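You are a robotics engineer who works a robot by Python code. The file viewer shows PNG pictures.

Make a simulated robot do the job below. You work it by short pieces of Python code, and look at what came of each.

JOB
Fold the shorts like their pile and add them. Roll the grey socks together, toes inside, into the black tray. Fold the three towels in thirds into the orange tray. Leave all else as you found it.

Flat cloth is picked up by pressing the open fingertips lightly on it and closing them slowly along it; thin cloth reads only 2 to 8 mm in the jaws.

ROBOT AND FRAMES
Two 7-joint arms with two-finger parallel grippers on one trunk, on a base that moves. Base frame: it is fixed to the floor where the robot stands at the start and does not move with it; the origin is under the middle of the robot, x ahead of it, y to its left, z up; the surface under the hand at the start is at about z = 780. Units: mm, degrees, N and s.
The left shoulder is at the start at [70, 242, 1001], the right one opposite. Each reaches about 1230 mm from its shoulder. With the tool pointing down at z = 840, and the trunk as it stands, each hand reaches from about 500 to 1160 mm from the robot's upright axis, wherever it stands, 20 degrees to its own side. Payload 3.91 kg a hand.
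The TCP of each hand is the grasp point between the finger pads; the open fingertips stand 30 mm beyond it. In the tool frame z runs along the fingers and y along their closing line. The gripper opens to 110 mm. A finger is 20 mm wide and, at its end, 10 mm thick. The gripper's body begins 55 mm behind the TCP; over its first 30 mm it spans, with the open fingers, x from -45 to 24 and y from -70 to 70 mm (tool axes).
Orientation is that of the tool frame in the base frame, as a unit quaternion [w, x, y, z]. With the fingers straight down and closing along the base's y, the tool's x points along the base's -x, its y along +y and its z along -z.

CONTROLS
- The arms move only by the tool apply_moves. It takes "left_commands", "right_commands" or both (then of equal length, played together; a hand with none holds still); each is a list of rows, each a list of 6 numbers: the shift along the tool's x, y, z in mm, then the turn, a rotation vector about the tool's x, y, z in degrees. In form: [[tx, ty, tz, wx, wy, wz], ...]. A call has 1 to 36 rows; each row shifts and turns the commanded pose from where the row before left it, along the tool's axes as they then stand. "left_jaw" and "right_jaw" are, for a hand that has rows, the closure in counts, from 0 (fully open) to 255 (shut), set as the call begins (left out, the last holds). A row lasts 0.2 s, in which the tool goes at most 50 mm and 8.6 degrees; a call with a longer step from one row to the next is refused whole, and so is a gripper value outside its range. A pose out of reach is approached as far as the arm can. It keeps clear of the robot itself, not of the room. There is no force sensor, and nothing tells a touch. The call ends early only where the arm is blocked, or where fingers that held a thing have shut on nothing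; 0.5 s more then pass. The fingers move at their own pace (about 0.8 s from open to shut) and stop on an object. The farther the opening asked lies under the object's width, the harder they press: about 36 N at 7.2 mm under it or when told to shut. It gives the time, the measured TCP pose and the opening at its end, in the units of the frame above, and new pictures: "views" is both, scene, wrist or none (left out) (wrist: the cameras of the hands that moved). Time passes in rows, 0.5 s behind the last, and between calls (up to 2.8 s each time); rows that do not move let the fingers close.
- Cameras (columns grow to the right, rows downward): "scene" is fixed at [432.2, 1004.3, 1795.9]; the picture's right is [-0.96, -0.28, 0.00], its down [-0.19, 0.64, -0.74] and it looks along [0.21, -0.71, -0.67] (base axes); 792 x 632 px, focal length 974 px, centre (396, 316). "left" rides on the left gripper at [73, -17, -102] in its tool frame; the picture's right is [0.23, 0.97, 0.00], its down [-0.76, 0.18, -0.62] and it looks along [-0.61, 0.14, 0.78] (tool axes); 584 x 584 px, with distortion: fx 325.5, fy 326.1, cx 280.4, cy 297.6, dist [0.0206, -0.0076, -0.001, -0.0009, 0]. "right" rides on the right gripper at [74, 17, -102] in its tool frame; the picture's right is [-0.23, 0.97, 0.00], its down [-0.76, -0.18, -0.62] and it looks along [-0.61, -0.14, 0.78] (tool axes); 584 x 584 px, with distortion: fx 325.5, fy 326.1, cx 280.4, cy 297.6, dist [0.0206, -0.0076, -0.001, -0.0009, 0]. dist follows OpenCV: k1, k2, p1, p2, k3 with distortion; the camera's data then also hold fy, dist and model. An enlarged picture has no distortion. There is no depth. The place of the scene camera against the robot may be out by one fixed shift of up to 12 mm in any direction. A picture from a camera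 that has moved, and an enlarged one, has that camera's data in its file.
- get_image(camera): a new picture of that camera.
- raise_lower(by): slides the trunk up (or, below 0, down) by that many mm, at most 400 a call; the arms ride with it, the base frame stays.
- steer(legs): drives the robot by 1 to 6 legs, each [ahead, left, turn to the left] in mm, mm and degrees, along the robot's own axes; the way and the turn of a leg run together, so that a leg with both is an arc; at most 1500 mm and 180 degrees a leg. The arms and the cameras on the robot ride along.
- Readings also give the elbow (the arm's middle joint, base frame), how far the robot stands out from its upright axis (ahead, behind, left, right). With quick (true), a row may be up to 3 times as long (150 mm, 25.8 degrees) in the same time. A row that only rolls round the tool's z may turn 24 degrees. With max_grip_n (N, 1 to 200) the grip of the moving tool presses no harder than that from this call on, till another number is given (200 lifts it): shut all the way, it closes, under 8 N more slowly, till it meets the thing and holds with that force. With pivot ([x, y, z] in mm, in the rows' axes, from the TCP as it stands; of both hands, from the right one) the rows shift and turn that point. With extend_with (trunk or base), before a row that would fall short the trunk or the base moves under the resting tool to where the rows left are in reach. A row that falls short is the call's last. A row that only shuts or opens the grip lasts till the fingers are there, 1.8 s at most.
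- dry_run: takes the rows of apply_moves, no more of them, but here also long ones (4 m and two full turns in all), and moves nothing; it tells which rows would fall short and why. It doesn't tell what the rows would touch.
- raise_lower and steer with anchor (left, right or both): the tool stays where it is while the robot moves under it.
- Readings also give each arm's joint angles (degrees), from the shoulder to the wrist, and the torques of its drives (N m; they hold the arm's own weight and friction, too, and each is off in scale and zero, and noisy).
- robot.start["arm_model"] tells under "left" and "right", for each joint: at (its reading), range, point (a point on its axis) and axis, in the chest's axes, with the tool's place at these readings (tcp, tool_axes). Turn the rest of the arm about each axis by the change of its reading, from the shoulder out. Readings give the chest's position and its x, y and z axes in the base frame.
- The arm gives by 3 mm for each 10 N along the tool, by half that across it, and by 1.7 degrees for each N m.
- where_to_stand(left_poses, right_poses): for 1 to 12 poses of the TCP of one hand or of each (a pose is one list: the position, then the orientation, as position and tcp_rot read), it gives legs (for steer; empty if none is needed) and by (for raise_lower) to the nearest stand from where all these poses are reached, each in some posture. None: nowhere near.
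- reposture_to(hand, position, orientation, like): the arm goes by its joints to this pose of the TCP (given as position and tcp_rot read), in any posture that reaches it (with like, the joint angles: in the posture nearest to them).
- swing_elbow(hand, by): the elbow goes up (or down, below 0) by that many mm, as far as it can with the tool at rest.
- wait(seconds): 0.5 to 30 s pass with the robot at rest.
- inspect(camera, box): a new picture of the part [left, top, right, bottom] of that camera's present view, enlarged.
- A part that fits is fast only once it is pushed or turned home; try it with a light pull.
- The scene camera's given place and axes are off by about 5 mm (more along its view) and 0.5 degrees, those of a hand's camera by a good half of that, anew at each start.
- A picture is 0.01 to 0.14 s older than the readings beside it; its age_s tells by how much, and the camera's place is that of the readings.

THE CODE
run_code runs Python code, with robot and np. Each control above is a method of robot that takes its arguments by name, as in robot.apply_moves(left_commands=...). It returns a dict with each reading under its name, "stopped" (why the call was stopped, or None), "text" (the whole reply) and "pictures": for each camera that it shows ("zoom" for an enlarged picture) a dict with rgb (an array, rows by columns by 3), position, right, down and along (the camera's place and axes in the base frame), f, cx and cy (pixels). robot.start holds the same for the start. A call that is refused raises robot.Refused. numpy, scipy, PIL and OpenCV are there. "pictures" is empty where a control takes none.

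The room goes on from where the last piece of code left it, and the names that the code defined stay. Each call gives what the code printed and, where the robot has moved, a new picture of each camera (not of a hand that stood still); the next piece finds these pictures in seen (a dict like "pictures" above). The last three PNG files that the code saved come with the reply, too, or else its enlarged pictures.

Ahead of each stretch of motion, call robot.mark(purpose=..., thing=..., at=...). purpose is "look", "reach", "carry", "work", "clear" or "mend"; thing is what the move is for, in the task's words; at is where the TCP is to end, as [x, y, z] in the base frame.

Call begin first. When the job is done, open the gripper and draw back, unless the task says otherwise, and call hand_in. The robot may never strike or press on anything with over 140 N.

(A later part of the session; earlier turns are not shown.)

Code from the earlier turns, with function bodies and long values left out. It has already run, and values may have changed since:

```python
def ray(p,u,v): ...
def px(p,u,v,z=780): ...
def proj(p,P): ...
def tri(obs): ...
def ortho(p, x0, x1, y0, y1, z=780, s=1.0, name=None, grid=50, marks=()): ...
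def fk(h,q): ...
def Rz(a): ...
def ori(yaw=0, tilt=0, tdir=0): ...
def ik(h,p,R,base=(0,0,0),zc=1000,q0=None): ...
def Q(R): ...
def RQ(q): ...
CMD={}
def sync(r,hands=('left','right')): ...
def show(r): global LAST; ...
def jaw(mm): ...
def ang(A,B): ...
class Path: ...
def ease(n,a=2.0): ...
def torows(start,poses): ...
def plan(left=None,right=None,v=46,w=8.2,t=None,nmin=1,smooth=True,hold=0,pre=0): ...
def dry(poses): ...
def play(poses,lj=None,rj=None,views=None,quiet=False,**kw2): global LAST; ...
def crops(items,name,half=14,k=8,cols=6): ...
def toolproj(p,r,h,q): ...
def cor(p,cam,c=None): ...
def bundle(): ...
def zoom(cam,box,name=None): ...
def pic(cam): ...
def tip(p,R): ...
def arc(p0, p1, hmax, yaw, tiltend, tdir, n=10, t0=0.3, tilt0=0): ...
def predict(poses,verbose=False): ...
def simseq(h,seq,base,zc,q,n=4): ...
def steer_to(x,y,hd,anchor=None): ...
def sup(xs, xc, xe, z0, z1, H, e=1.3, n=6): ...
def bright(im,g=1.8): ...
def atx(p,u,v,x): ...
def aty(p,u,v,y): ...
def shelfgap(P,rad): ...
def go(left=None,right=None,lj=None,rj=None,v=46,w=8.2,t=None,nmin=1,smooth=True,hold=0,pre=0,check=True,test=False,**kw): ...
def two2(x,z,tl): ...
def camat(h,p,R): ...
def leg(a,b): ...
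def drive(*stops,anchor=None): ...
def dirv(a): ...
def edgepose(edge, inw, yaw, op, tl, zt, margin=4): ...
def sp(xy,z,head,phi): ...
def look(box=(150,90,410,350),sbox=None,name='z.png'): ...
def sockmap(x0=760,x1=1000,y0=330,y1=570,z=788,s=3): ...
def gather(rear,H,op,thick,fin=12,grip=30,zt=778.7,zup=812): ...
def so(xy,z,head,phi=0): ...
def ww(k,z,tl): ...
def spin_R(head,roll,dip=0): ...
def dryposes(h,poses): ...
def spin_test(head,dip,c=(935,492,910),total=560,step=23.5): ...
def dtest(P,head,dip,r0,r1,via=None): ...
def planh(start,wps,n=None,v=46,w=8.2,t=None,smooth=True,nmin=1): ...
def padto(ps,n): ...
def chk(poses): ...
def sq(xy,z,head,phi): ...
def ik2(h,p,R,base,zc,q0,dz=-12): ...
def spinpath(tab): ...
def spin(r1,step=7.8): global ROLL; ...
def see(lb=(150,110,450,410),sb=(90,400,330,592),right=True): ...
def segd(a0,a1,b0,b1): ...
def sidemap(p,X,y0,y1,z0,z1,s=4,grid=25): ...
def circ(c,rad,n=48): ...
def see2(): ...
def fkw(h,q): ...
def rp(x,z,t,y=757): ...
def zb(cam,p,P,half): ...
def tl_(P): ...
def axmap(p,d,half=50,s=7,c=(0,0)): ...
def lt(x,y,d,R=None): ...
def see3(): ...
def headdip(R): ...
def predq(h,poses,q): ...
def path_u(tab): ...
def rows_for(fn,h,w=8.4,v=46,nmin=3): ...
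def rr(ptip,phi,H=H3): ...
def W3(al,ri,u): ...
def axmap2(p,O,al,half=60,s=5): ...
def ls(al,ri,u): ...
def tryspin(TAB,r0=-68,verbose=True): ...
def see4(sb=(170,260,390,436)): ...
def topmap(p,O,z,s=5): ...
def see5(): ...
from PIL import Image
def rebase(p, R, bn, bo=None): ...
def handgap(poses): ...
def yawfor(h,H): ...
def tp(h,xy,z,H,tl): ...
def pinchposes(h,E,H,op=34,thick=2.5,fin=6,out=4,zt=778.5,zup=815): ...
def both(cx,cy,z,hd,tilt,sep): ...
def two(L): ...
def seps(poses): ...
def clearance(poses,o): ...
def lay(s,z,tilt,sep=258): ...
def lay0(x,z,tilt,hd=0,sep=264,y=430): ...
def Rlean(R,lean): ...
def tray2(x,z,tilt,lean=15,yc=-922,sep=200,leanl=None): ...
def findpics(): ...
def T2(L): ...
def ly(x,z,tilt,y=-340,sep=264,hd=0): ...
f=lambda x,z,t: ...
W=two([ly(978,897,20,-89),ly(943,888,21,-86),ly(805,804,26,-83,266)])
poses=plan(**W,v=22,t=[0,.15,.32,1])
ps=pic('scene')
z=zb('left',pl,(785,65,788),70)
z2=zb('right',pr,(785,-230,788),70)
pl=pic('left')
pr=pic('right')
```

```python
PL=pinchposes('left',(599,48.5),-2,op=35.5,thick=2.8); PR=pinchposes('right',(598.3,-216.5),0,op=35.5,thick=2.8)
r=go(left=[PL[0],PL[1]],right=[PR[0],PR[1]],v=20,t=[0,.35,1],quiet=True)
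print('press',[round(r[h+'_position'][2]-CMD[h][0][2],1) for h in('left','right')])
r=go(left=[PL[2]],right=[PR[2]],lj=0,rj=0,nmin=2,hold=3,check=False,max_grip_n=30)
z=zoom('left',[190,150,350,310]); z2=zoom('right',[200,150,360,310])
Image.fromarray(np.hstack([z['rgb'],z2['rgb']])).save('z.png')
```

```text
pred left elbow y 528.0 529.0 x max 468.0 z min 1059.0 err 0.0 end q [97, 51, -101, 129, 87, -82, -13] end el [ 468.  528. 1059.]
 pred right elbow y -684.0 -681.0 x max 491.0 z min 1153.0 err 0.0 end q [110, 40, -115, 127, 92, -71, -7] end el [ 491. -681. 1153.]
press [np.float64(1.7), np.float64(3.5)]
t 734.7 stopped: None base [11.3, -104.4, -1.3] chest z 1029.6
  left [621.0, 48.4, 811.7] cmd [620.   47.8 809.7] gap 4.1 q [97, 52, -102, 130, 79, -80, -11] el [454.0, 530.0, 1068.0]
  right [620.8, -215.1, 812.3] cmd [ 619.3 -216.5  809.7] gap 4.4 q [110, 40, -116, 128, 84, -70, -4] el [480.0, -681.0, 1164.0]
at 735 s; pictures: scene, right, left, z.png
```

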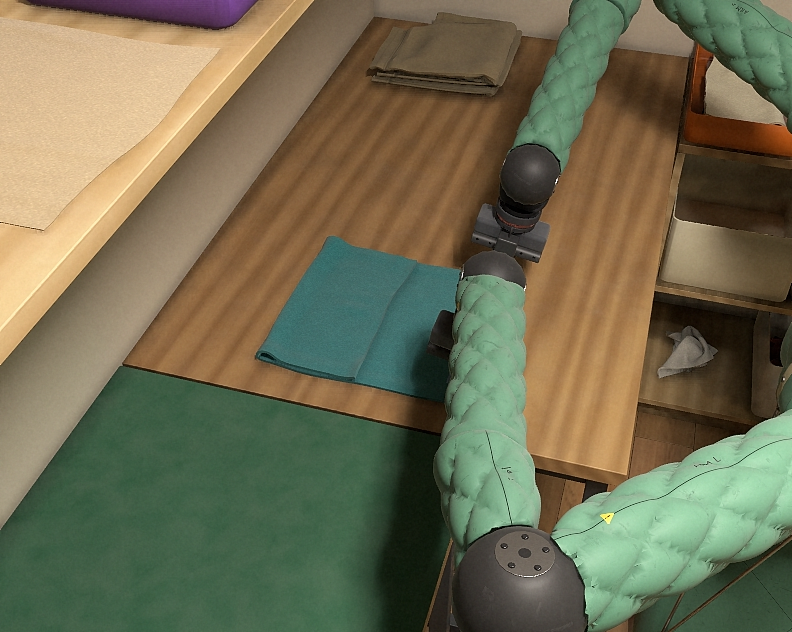

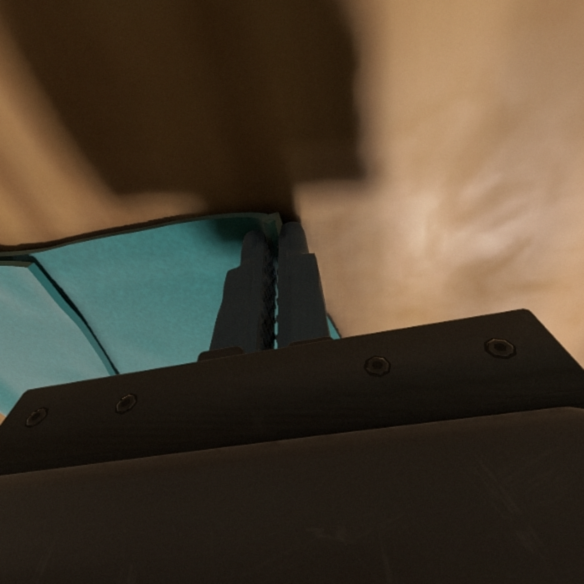

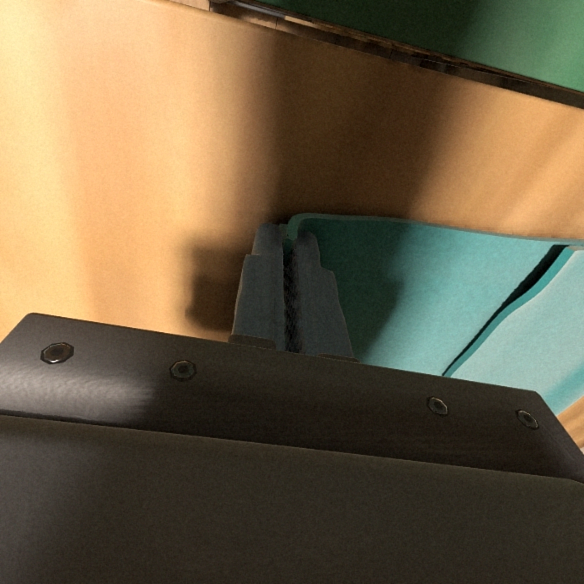

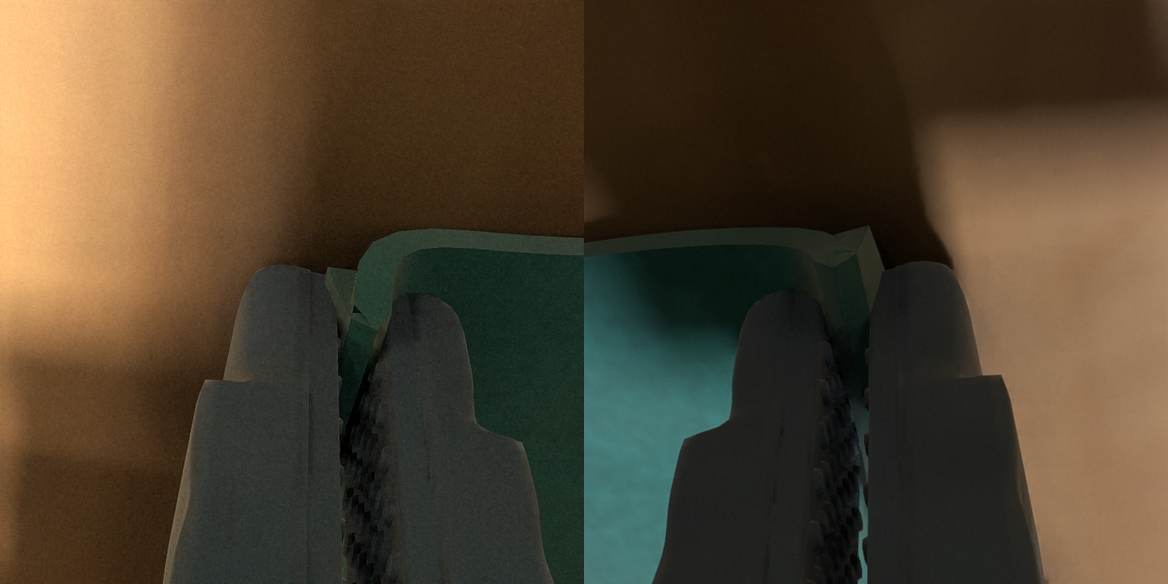

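```python
robot.mark(purpose='work',thing='teal towel',at=[908,-84,833])
f=lambda x,z,t,hd=-1.2:(x,-84,z,hd,t,264)
W=two([f(657,818,6,0),f(733,884,-2,-.5),f(786,889,-10,-.8),f(895,807,-25)])
poses=plan(**W,v=26,t=[0,.14,.45,.6,1])
o=chk(poses); print(seps(poses),clearance(poses,o))
r=play(poses)
ps=pic('scene'); pl=pic('left'); pr=pic('right')
Image.fromarray(np.hstack([ortho(pl,700,1000,-40,140,z=787,s=2.2,grid=50),ortho(pr,700,1000,-300,-120,z=787,s=2.2,grid=50),ortho(ps,700,1000,-270,100,z=787,s=2.2,grid=50)])).save('o.png')
```

```text
left 18 rows max 25.7 3.3
right 18 rows max 25.5 3.3
 pred left elbow y 348.0 529.0 x max 593.0 z min 1046.0 err 0.0 end q [93, 28, -98, 69, 112, -104, -48] end el [ 593.  348. 1046.]
 pred right elbow y -681.0 -518.0 x max 594.0 z min 1090.0 err 0.0 end q [99, 21, -109, 67, 121, -98, -48] end el [ 594. -518. 1090.]
every row is in reach
[264. 264. 264. 264. 264. 264. 264. 264. 264. 264. 264. 264. 264. 264.
 264. 264. 264. 264.] [188. 188.]
t 739.5 stopped: None base [11.2, -104.4, -1.3] chest z 1029.3
  left [911.2, 49.1, 835.1] cmd [910.4  47.7 834.2] gap 3.9 q [94, 28, -99, 69, 111, -103, -48] el [581.0, 349.0, 1061.0]
  right [905.8, -215.2, 833.5] cmd [ 904.9 -216.2  834.2] gap 3.9 q [100, 21, -110, 67, 121, -97, -48] el [583.0, -517.0, 1106.0]
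at 740 s; pictures: scene, right, left, o.png
```

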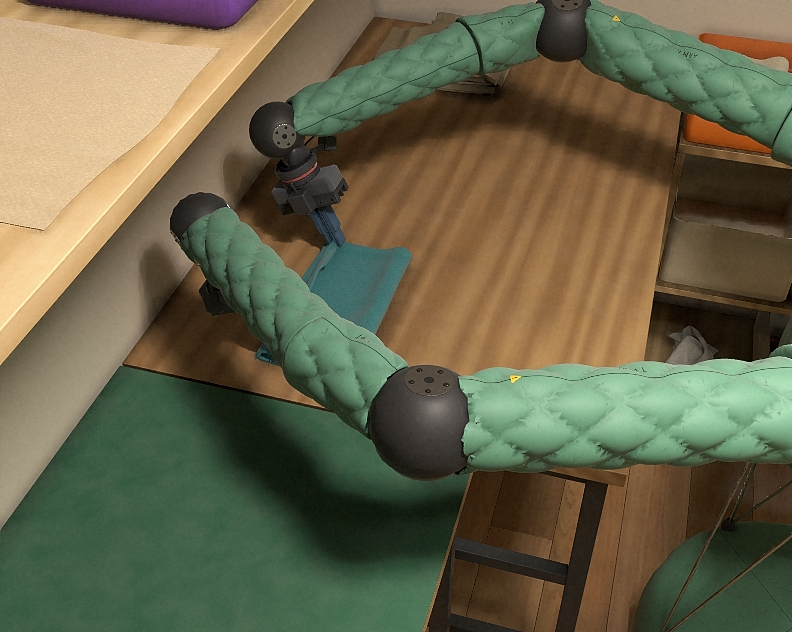

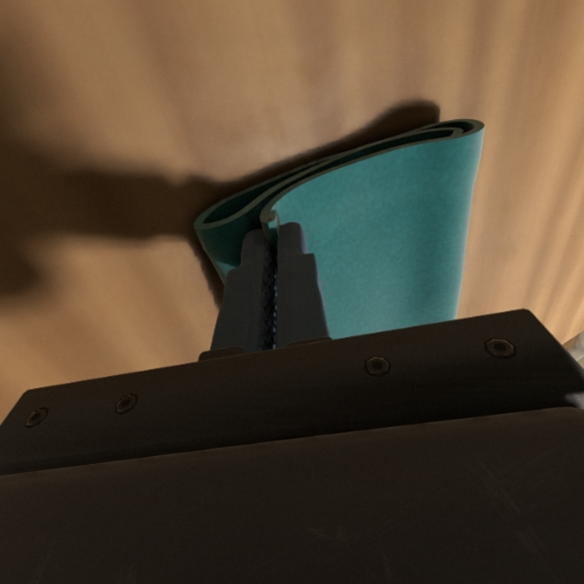

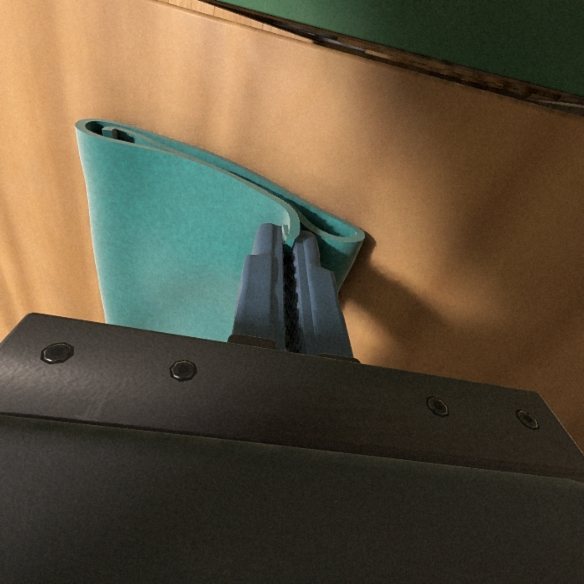

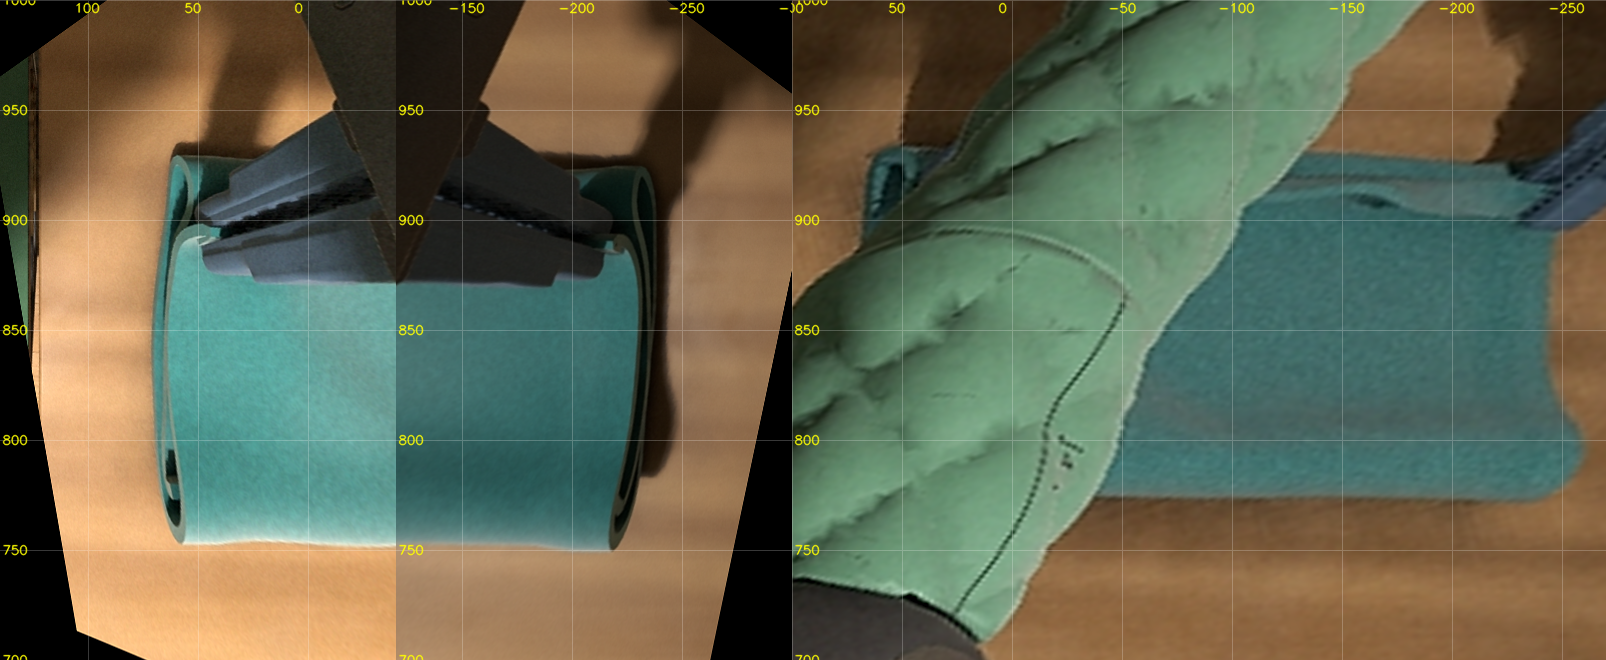

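```python
robot.mark(purpose='clear',thing='teal towel',at=[922,-84,880])
W=two([f(901,820,-25),f(917,852,-12)])
r=go(**W,lj=48,rj=48,v=12,t=[0,.45,1],pre=2,check=False)
ps=pic('scene'); pl=pic('left'); pr=pic('right')
z=zb('left',pl,(900,62,788),70); z2=zb('right',pr,(900,-232,788),70)
Image.fromarray(np.hstack([z['rgb'],z2['rgb']])).save('z.png')
Image.fromarray(np.hstack([ortho(pl,700,1000,-40,140,z=790,s=2.2,grid=50),ortho(pr,700,1000,-300,-120,z=790,s=2.2,grid=50),ortho(ps,700,1000,-270,100,z=790,s=2.2,grid=50)])).save('o.png')
```

```text
t 742.8 stopped: None base [11.2, -104.4, -1.3] chest z 1028.1
  left [926.7, 49.0, 882.0] cmd [926.   47.8 881.3] gap 48.3 q [98, 30, -98, 74, 106, -96, -47] el [569.0, 369.0, 1093.0]
  right [921.9, -215.0, 881.1] cmd [ 920.5 -216.1  881.3] gap 47.6 q [104, 23, -110, 72, 115, -89, -45] el [568.0, -536.0, 1144.0]
at 743 s; pictures: scene, right, left, z.png, o.png
```

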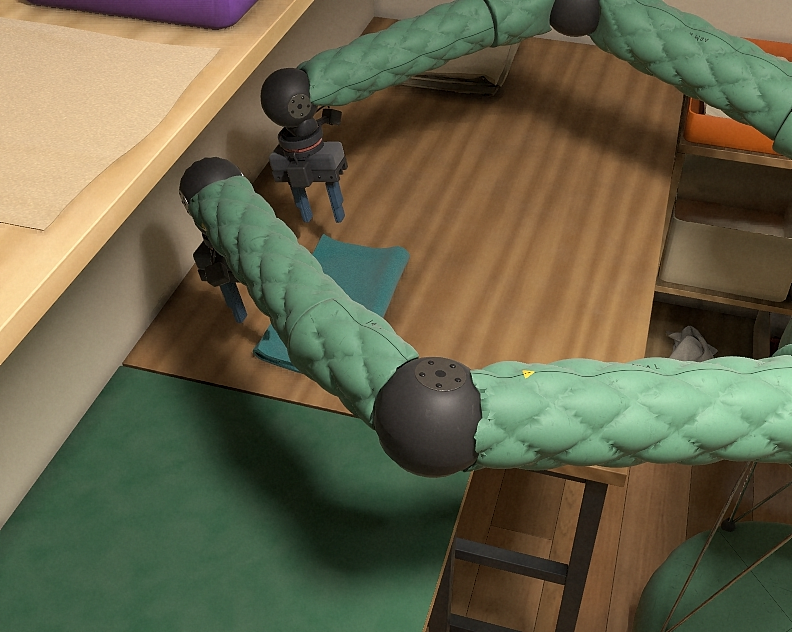

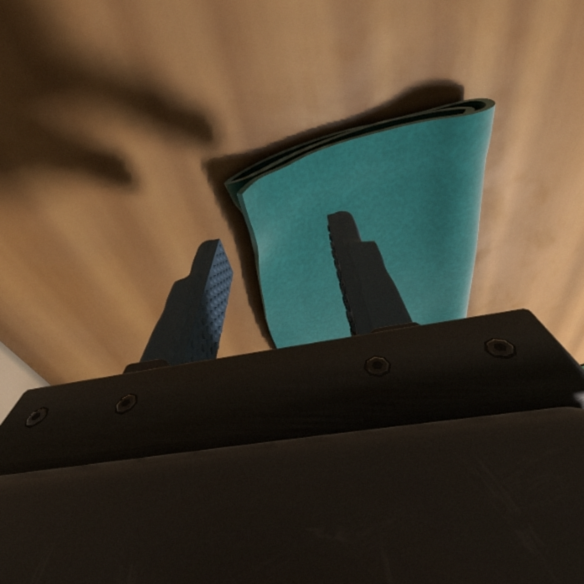

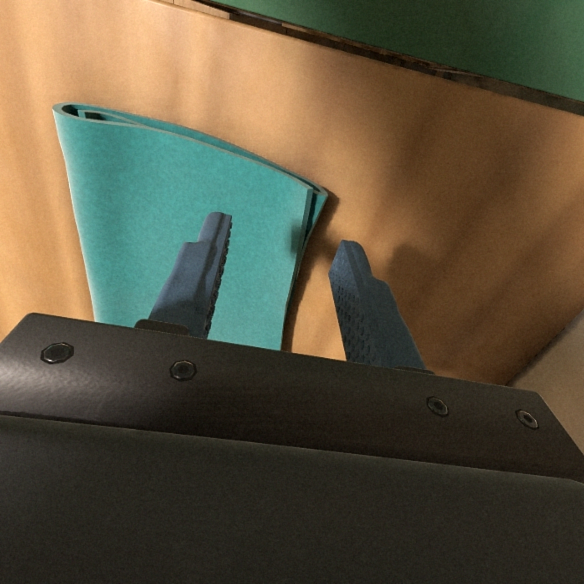

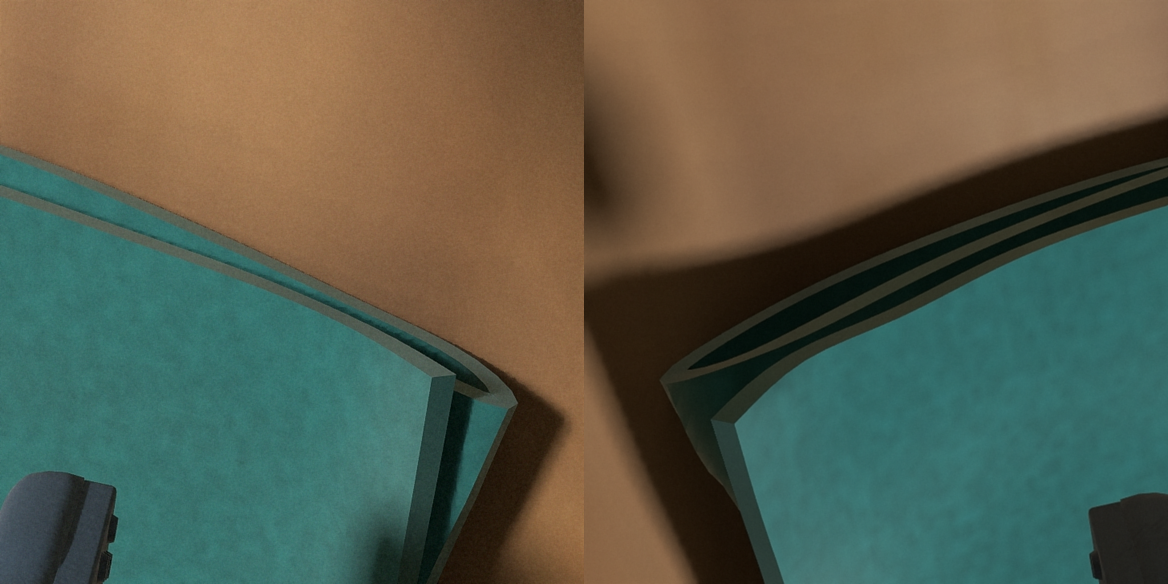

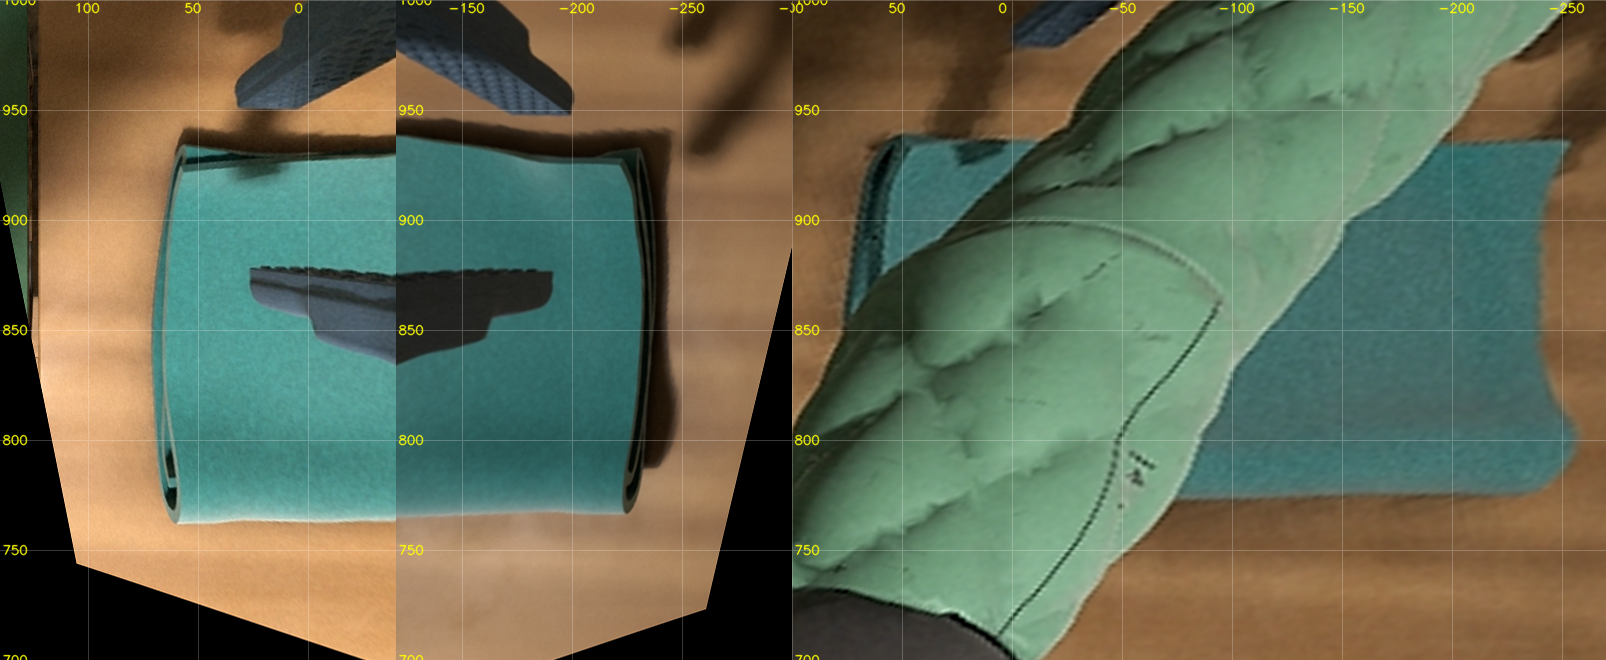

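```python
PL=pinchposes('left',(933.5,20),180,op=47,thick=7,fin=14,out=5,zup=822); PR=pinchposes('right',(933,-188),180,op=47,thick=7,fin=14,out=5,zup=822)
robot.mark(purpose='reach',thing='teal towel',at=[915,-84,812])
r=go(left=[PL[0],PL[1]],right=[PR[0],PR[1]],v=18,t=[0,.55,1],quiet=True)
pr_=[r[h+'_position'][2]-CMD[h][0][2] for h in('left','right')]; print(pr_)
z=zoom('left',[170,130,370,330]); z2=zoom('right',[180,130,380,330])
Image.fromarray(np.hstack([z['rgb'],z2['rgb']])).save('z.png')
if max(pr_)<4.2:
    r=go(left=[PL[2]],right=[PR[2]],lj=0,rj=0,nmin=2,hold=3,check=False,max_grip_n=30)
    z=zoom('left',[170,110,370,310]); z2=zoom('right',[180,110,380,310])
    Image.fromarray(np.hstack([z['rgb'],z2['rgb']])).save('z2.png')
```

```text
pred left elbow y 365.0 367.0 x max 585.0 z min 1053.0 err 0.0 end q [94, 30, -100, 78, 101, -88, -42] end el [ 585.  366. 1053.]
 pred right elbow y -534.0 -527.0 x max 588.0 z min 1105.0 err 0.0 end q [101, 22, -111, 75, 110, -82, -43] end el [ 588. -527. 1105.]
[np.float64(2.827082897408559), np.float64(3.227082897408536)]
t 746.2 stopped: None base [11.1, -104.4, -1.3] chest z 1029.1
  left [908.4, 21.1, 815.5] cmd [908.2  20.  811.4] gap 8.1 q [94, 29, -99, 76, 105, -93, -43] el [577.0, 359.0, 1058.0]
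  right [909.3, -185.4, 817.2] cmd [ 907.7 -188.   811.4] gap 10.1 q [100, 21, -110, 72, 114, -87, -45] el [582.0, -518.0, 1110.0]
at 746 s; pictures: scene, right, left, z.png, z2.png
```

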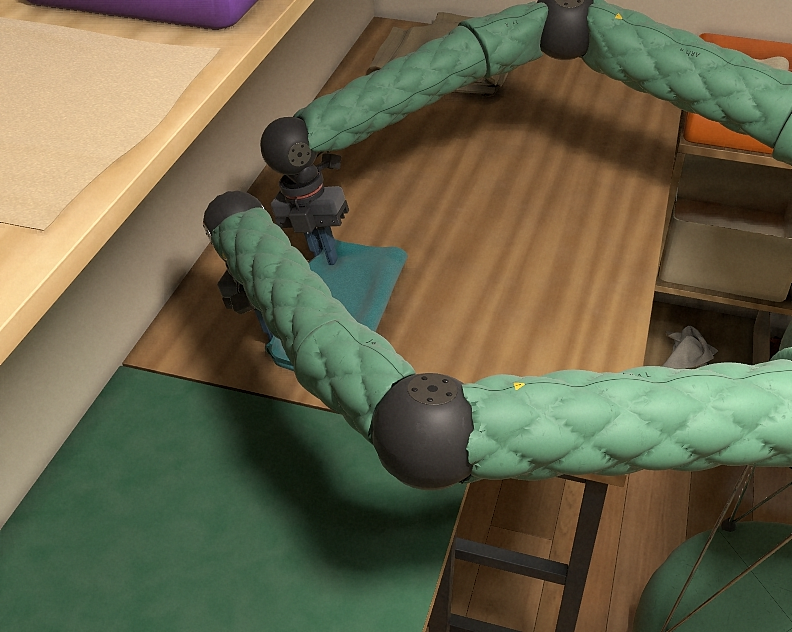

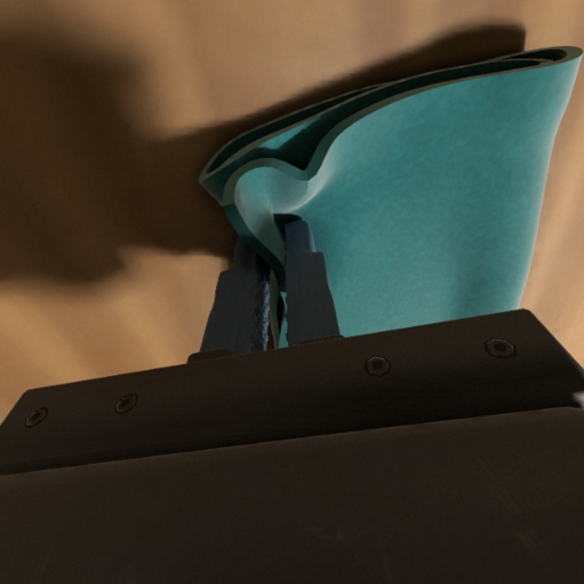

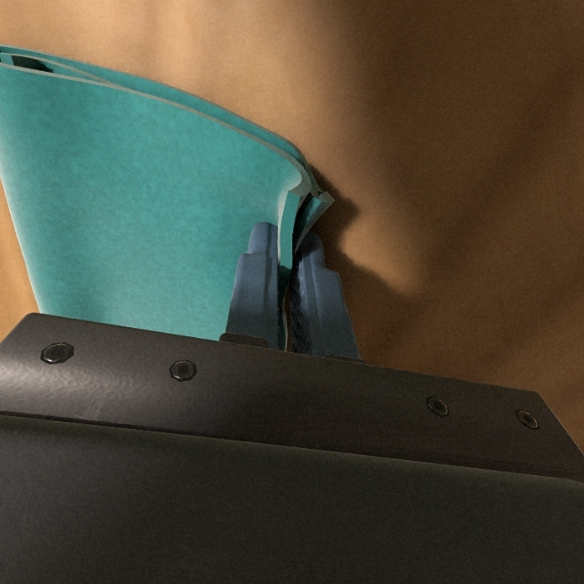

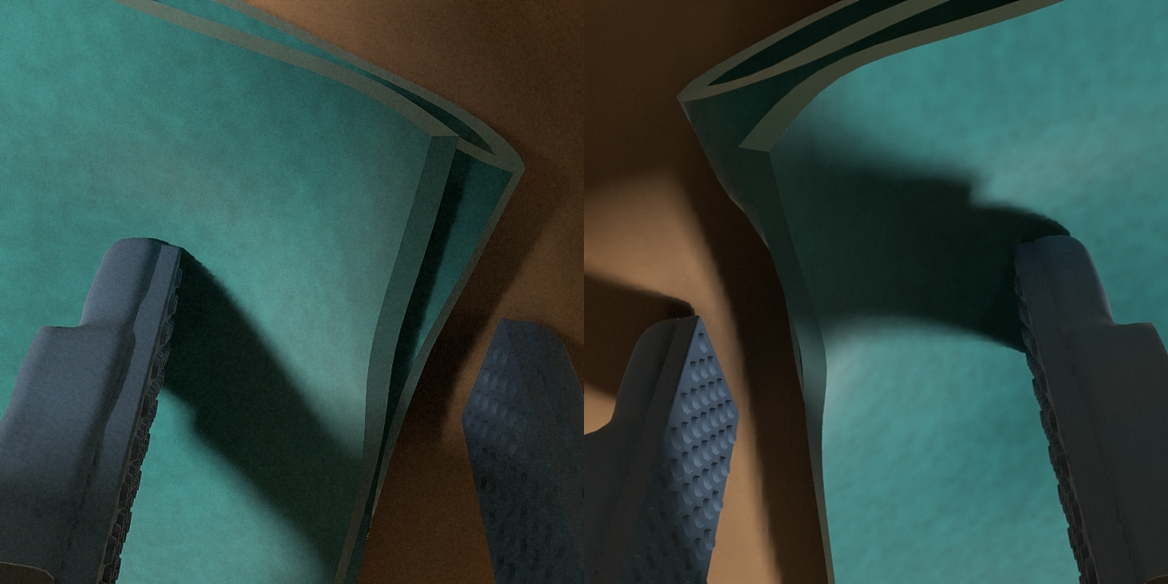

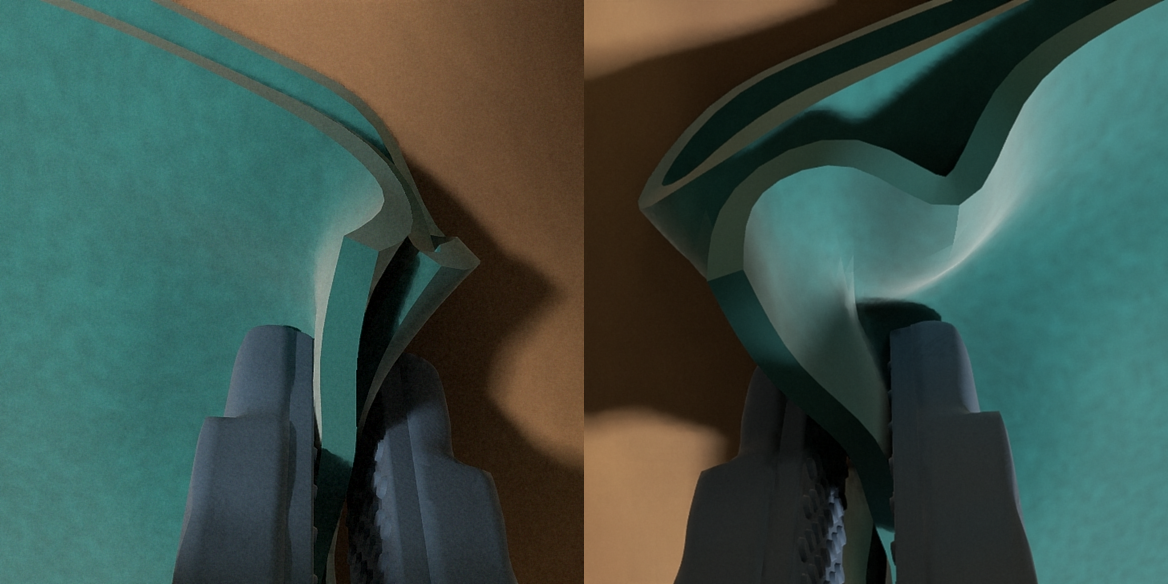

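```python
robot.mark(purpose='carry',thing='teal towel',at=[311,-930,858])
W=two([(858,-84,836,0,-11,207),(800,-100,925,3,-3,207),(785,-220,1005,15,4,207),(782,-322,1040,25.5,8,207)])
poses=plan(**W,v=30,t=[0,.2,.45,.74,1])
o=chk(poses); print(seps(poses),clearance(poses,o),handgap(poses).min())
r=play(poses)
zl=pic('left'); zr=pic('right')
Image.fromarray(np.hstack([zl['rgb'],zr['rgb']])).save('z.png')
if not r['stopped'] and min(r['left_finger_gap'],r['right_finger_gap'])>5: r=steer_to(65,70,-62)
```

```text
left 23 rows max 28.8 2.3
right 23 rows max 27.0 2.3
 pred left elbow y 241.0 426.0 x max 588.0 z min 1048.0 err 0.0 end q [114, 16, -94, 95, 106, -93, 14] end el [ 581.  241. 1234.]
 pred right elbow y -742.0 -522.0 x max 591.0 z min 1099.0 err 0.0 end q [118, 49, -104, 95, 106, -89, -72] end el [ 414. -742. 1191.]
every row is in reach
[208. 208. 207. 207. 207. 207. 207. 207. 207. 207. 207. 207. 207. 207.
 207. 207. 207. 207. 207. 207. 207. 207. 207.] [81. 36.] 103.0
t 752.0 stopped: None base [11.2, -104.4, -1.3] chest z 1028.5
  left [732.9, -229.6, 1069.7] cmd [ 733.7 -230.4 1069.7] gap 7.1 q [114, 17, -94, 95, 105, -93, 14] el [568.1, 246.0, 1245.0]
  right [822.7, -416.5, 1070.0] cmd [ 822.8 -417.2 1069.7] gap 6.4 q [119, 49, -105, 95, 107, -88, -72] el [403.0, -740.0, 1207.0]
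t 755.1 stopped: None base [60.2, 65.6, -61.9] chest z 1028.5
  left [306.2, -628.0, 1069.0] cmd [ 306.2 -628.  1069. ] gap 6.9 q [114, 17, -94, 95, 105, -93, 14] el [640.0, -251.0, 1245.0]
  right [187.7, -797.3, 1068.9] cmd [ 187.7 -797.3 1068.9] gap 6.4 q [119, 49, -105, 95, 106, -88, -72] el [-300.0, -590.0, 1207.0]
[880.0, 270.0, 430.0, 720.0]
at 755 s; pictures: scene, right, left, z.png
```

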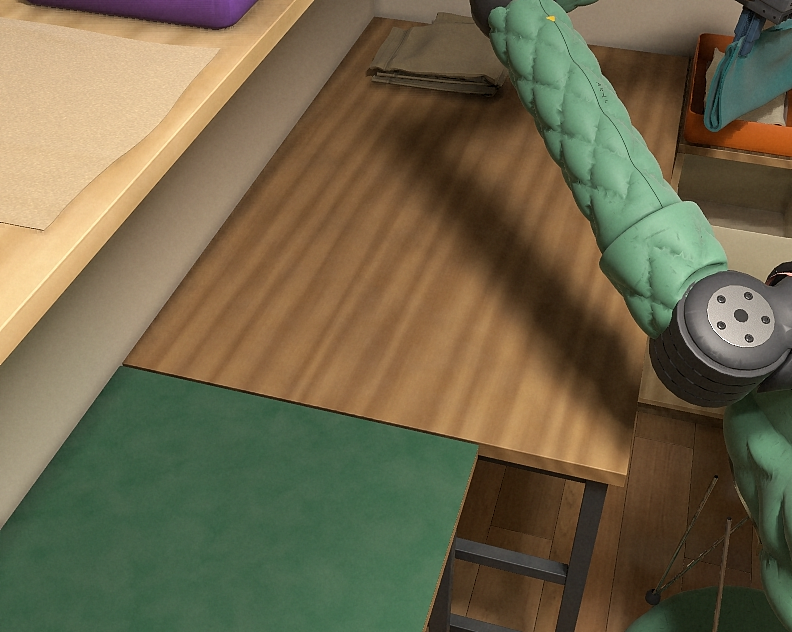

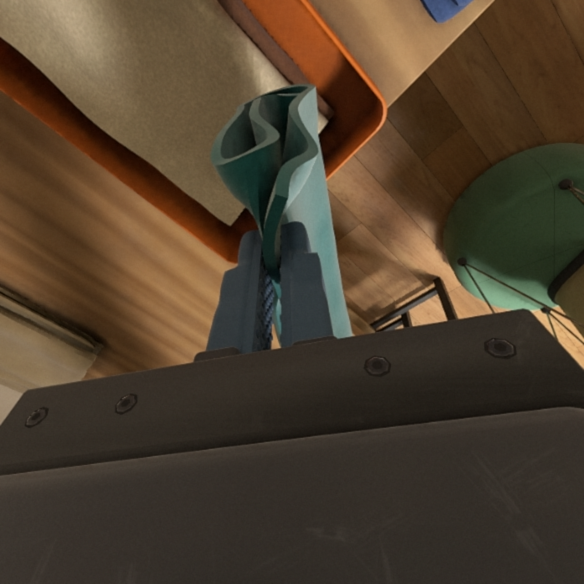

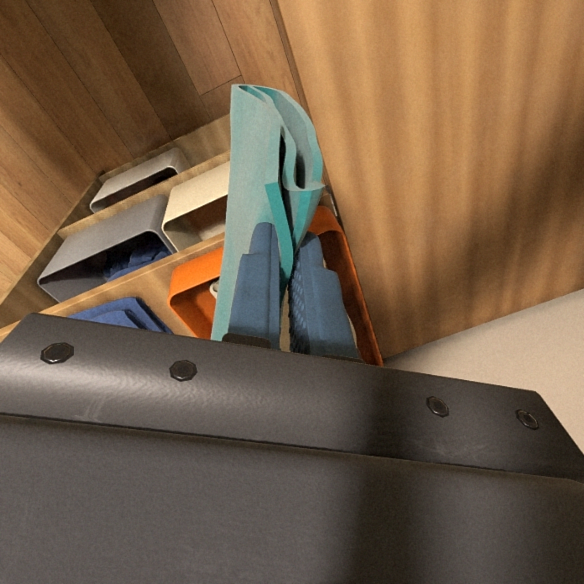

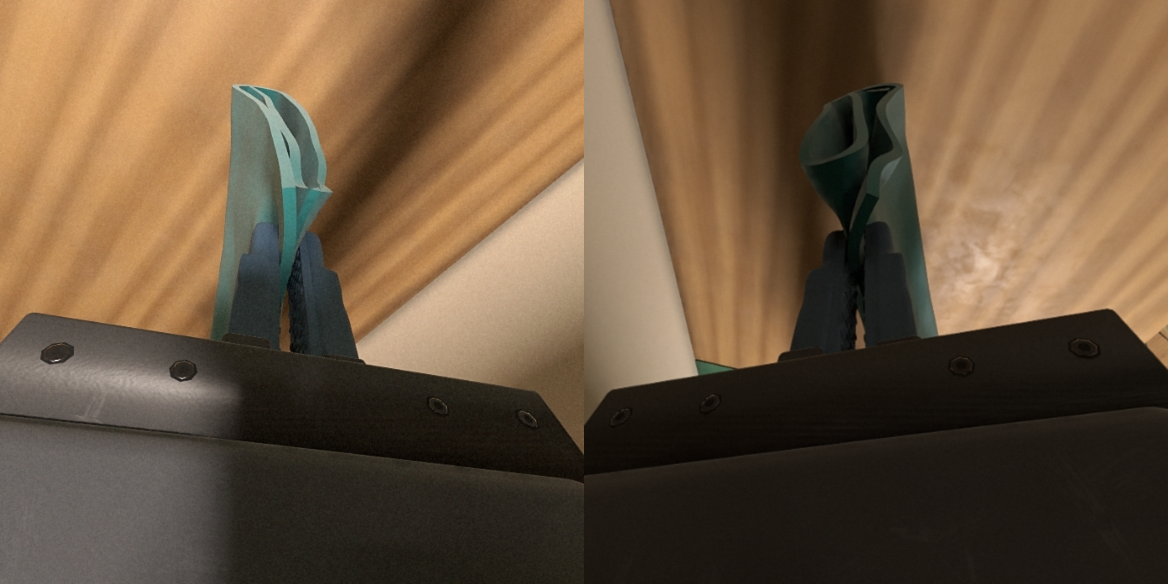

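```python
Wm=two([(216,-830,1030,-15,3,207)]); W=T2([(188,988,-2,11,-931,207,3)])
poses=plan(left=Wm['left']+W['left'],right=Wm['right']+W['right'],v=28,w=5)
o=chk(poses); print(seps(poses),handgap(poses).min())
r=play(poses)
pl=pic('left'); pr=pic('right'); ps=pic('scene'); z=zoom('scene',[722,40,792,140],'z.png')
```

```text
left 11 rows max 27.0 4.5
right 11 rows max 27.4 4.6
 pred left elbow y -388.0 -266.0 x max 635.0 z min 1175.0 err 0.0 end q [107, -8, -97, 56, 109, -89, 35] end el [ 454. -388. 1175.]
 pred right elbow y -638.0 -599.0 x max -156.0 z min 1164.0 err 0.0 end q [109, 35, -108, 58, 98, -88, -131] end el [-156. -638. 1164.]
every row is in reach
[206. 203. 201. 199. 198. 198. 200. 202. 204. 206. 207.] 77.0
t 760.0 stopped: None base [60.3, 65.5, -61.8] chest z 1028.2
  left [187.6, -825.3, 1018.3] cmd [ 189.  -825.9 1017.9] gap 6.9 q [108, -7, -96, 58, 108, -88, 36] el [458.0, -378.0, 1187.0]
  right [188.1, -1028.4, 1017.9] cmd [  189.  -1028.8  1017.4] gap 6.4 q [110, 36, -108, 59, 97, -87, -130] el [-166.0, -630.0, 1177.0]
at 761 s; pictures: scene, right, left, z.png
```

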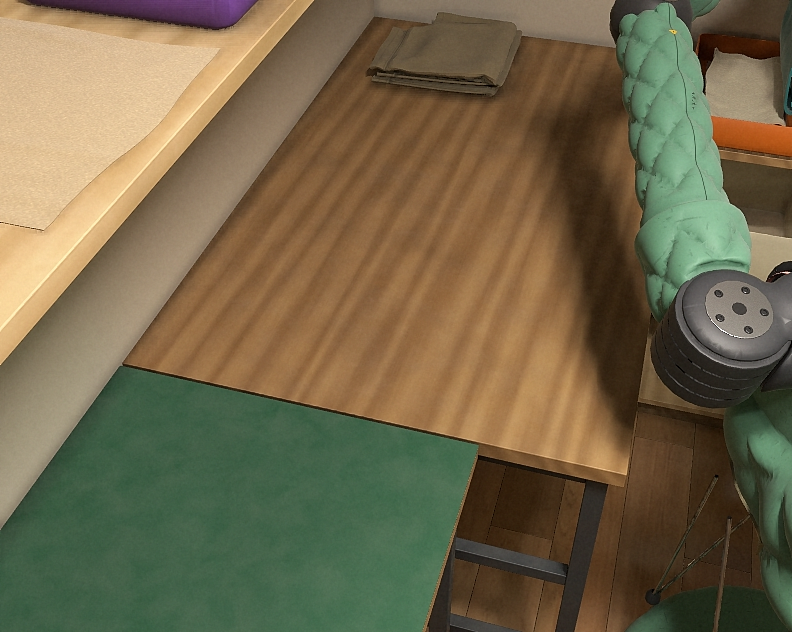

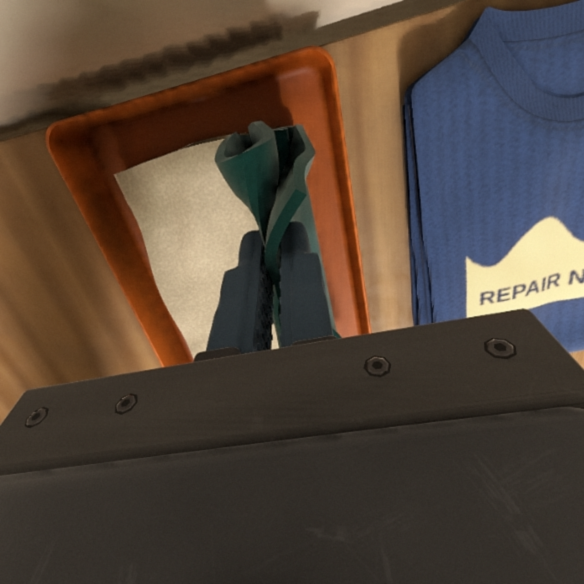

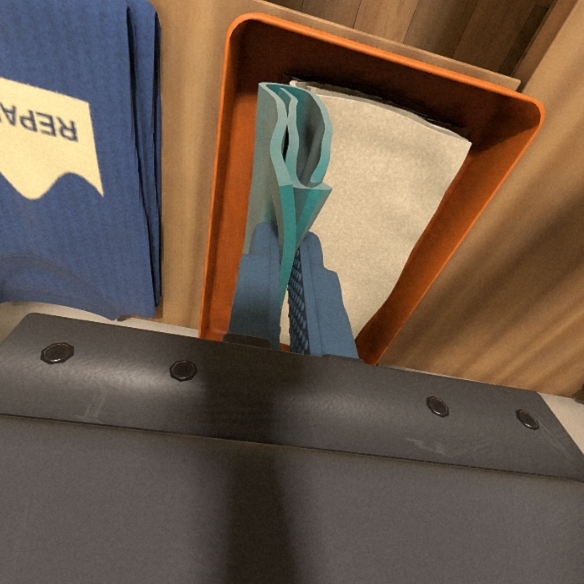

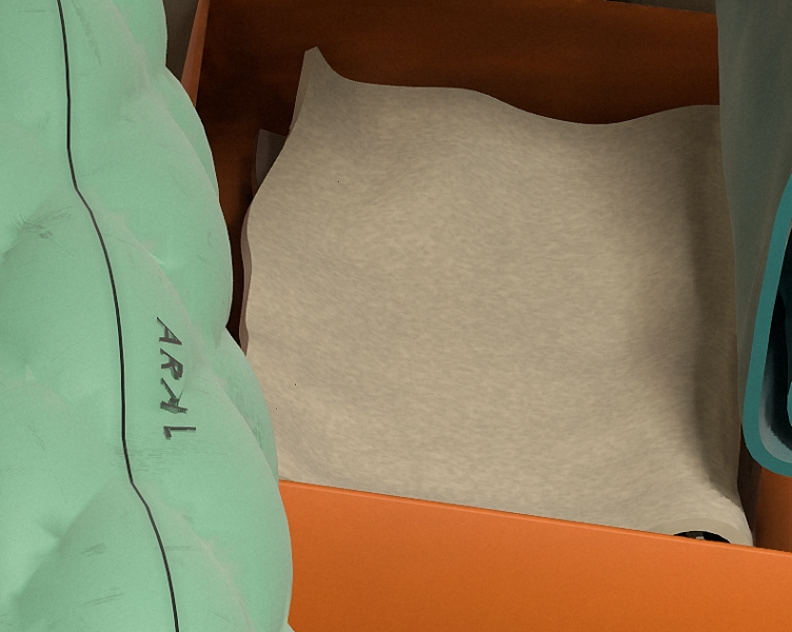

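```python
W=T2([(195,952,-4,10,-931,207,3),(224,919,-7,10,-931,207,3),(306,831,-14,8,-931,207,2)])
poses=plan(**W,v=17,w=5,t=[0,.22,.43,1])
o=chk(poses); print(seps(poses),handgap(poses).min())
r=play(poses)
pl=pic('left'); pr=pic('right')
Image.fromarray(np.hstack([ortho(pl,110,390,-940,-730,z=820,s=2.4,grid=50),ortho(pr,110,390,-1140,-930,z=820,s=2.4,grid=50)])).save('o.png')
z=zoom('scene',[692,30,792,140],'z.png')
```

```text
left 16 rows max 16.3 1.0
right 16 rows max 16.3 1.0
 pred left elbow y -389.0 -365.0 x max 566.0 z min 1064.0 err 0.0 end q [95, 4, -96, 61, 109, -79, 27] end el [ 566. -365. 1064.]
 pred right elbow y -648.0 -639.0 x max 19.0 z min 1079.0 err 0.0 end q [98, 17, -112, 38, 95, -89, -131] end el [  19. -639. 1079.]
every row is in reach
[207. 207. 207. 207. 207. 207. 207. 207. 207. 207. 207. 207. 207. 207.
 207. 207.] 77.0
t 764.6 stopped: None base [60.3, 65.6, -61.8] chest z 1027.7
  left [311.6, -825.7, 861.0] cmd [ 313.3 -826.5  860.1] gap 6.9 q [95, 5, -96, 63, 108, -78, 28] el [569.0, -354.0, 1075.0]
  right [312.1, -1029.6, 860.8] cmd [  313.3 -1030.4   859.8] gap 6.4 q [99, 18, -113, 41, 95, -88, -130] el [4.0, -633.0, 1098.0]
at 765 s; pictures: scene, right, left, o.png, z.png
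```

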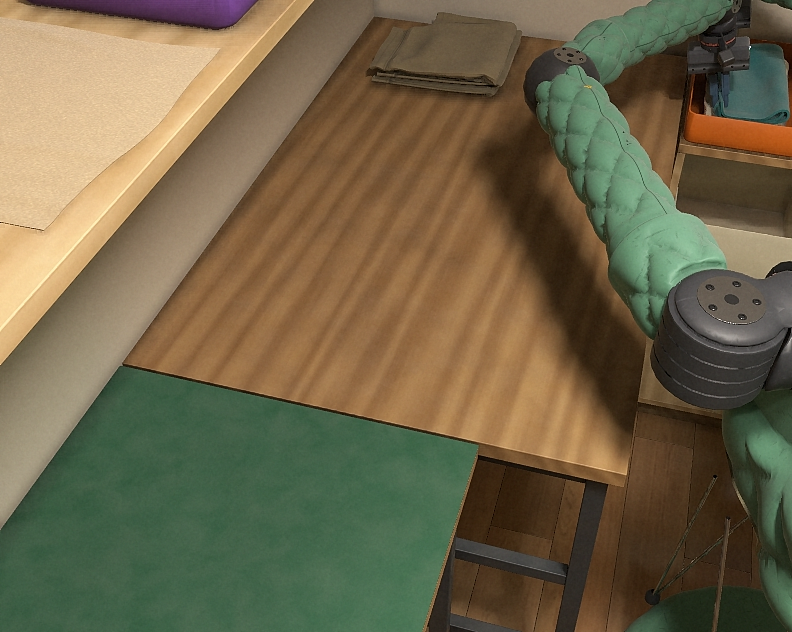

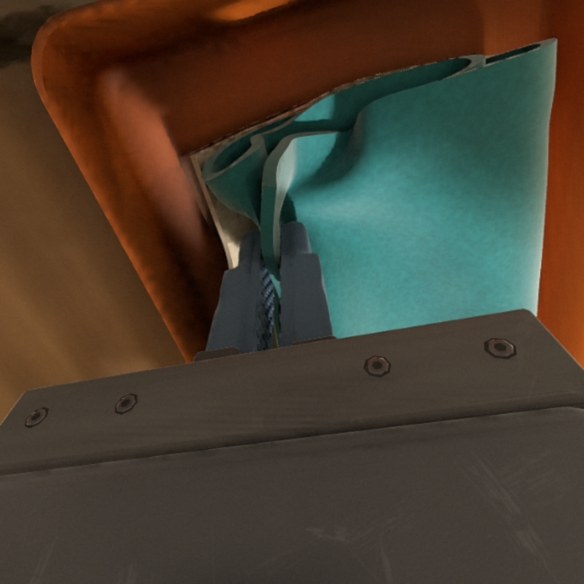

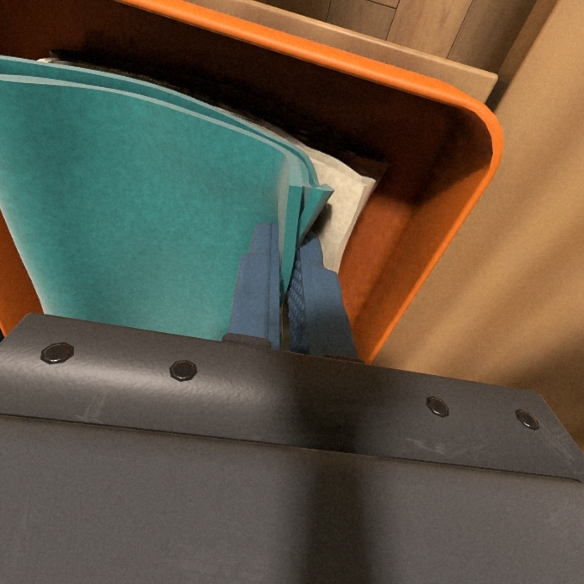

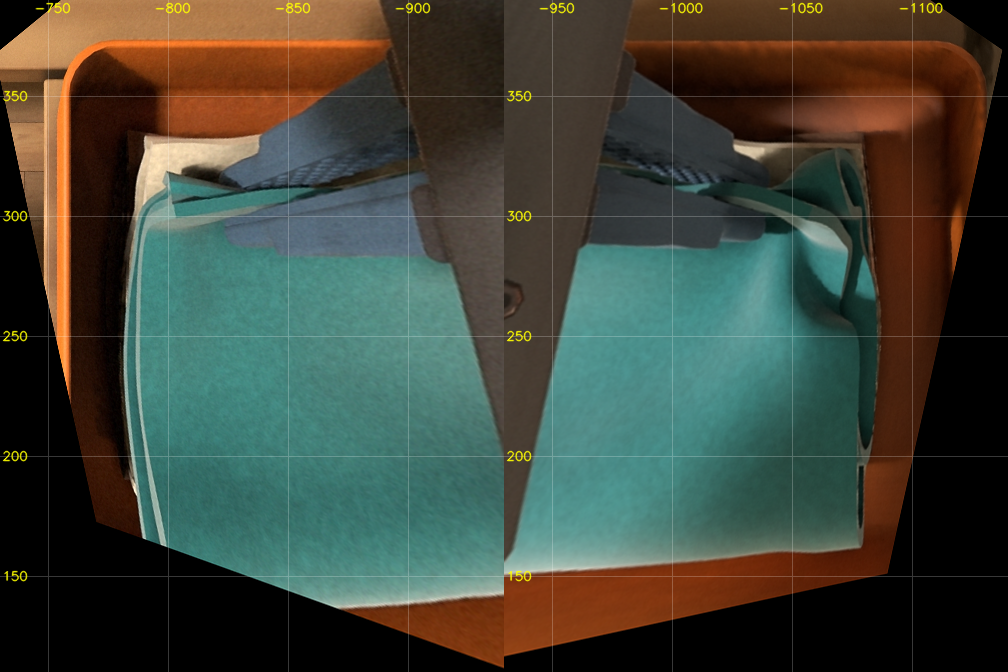

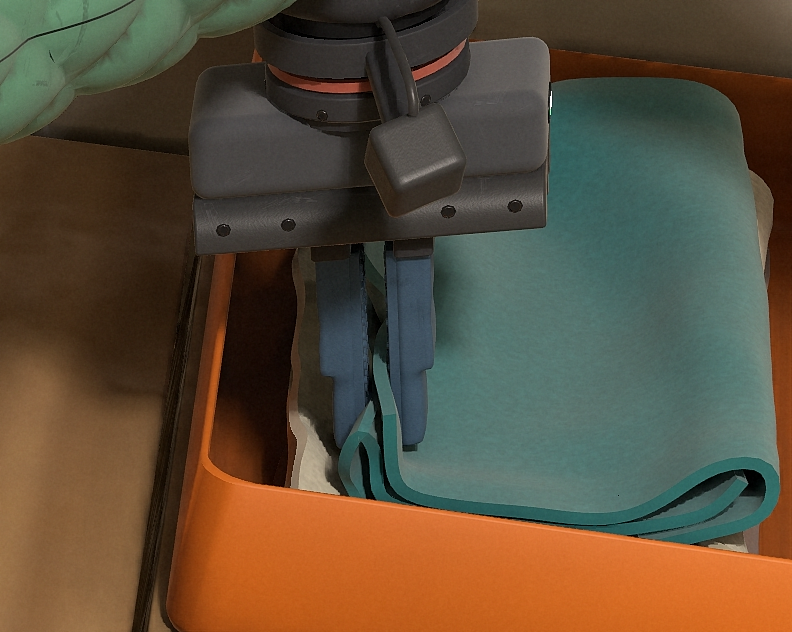

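```python
z=zoom('right',[380,0,583,160],'z.png'); z2=zoom('right',[170,60,400,280],'z2.png')
```

```text
at 765 s; pictures: z.png, z2.png
```

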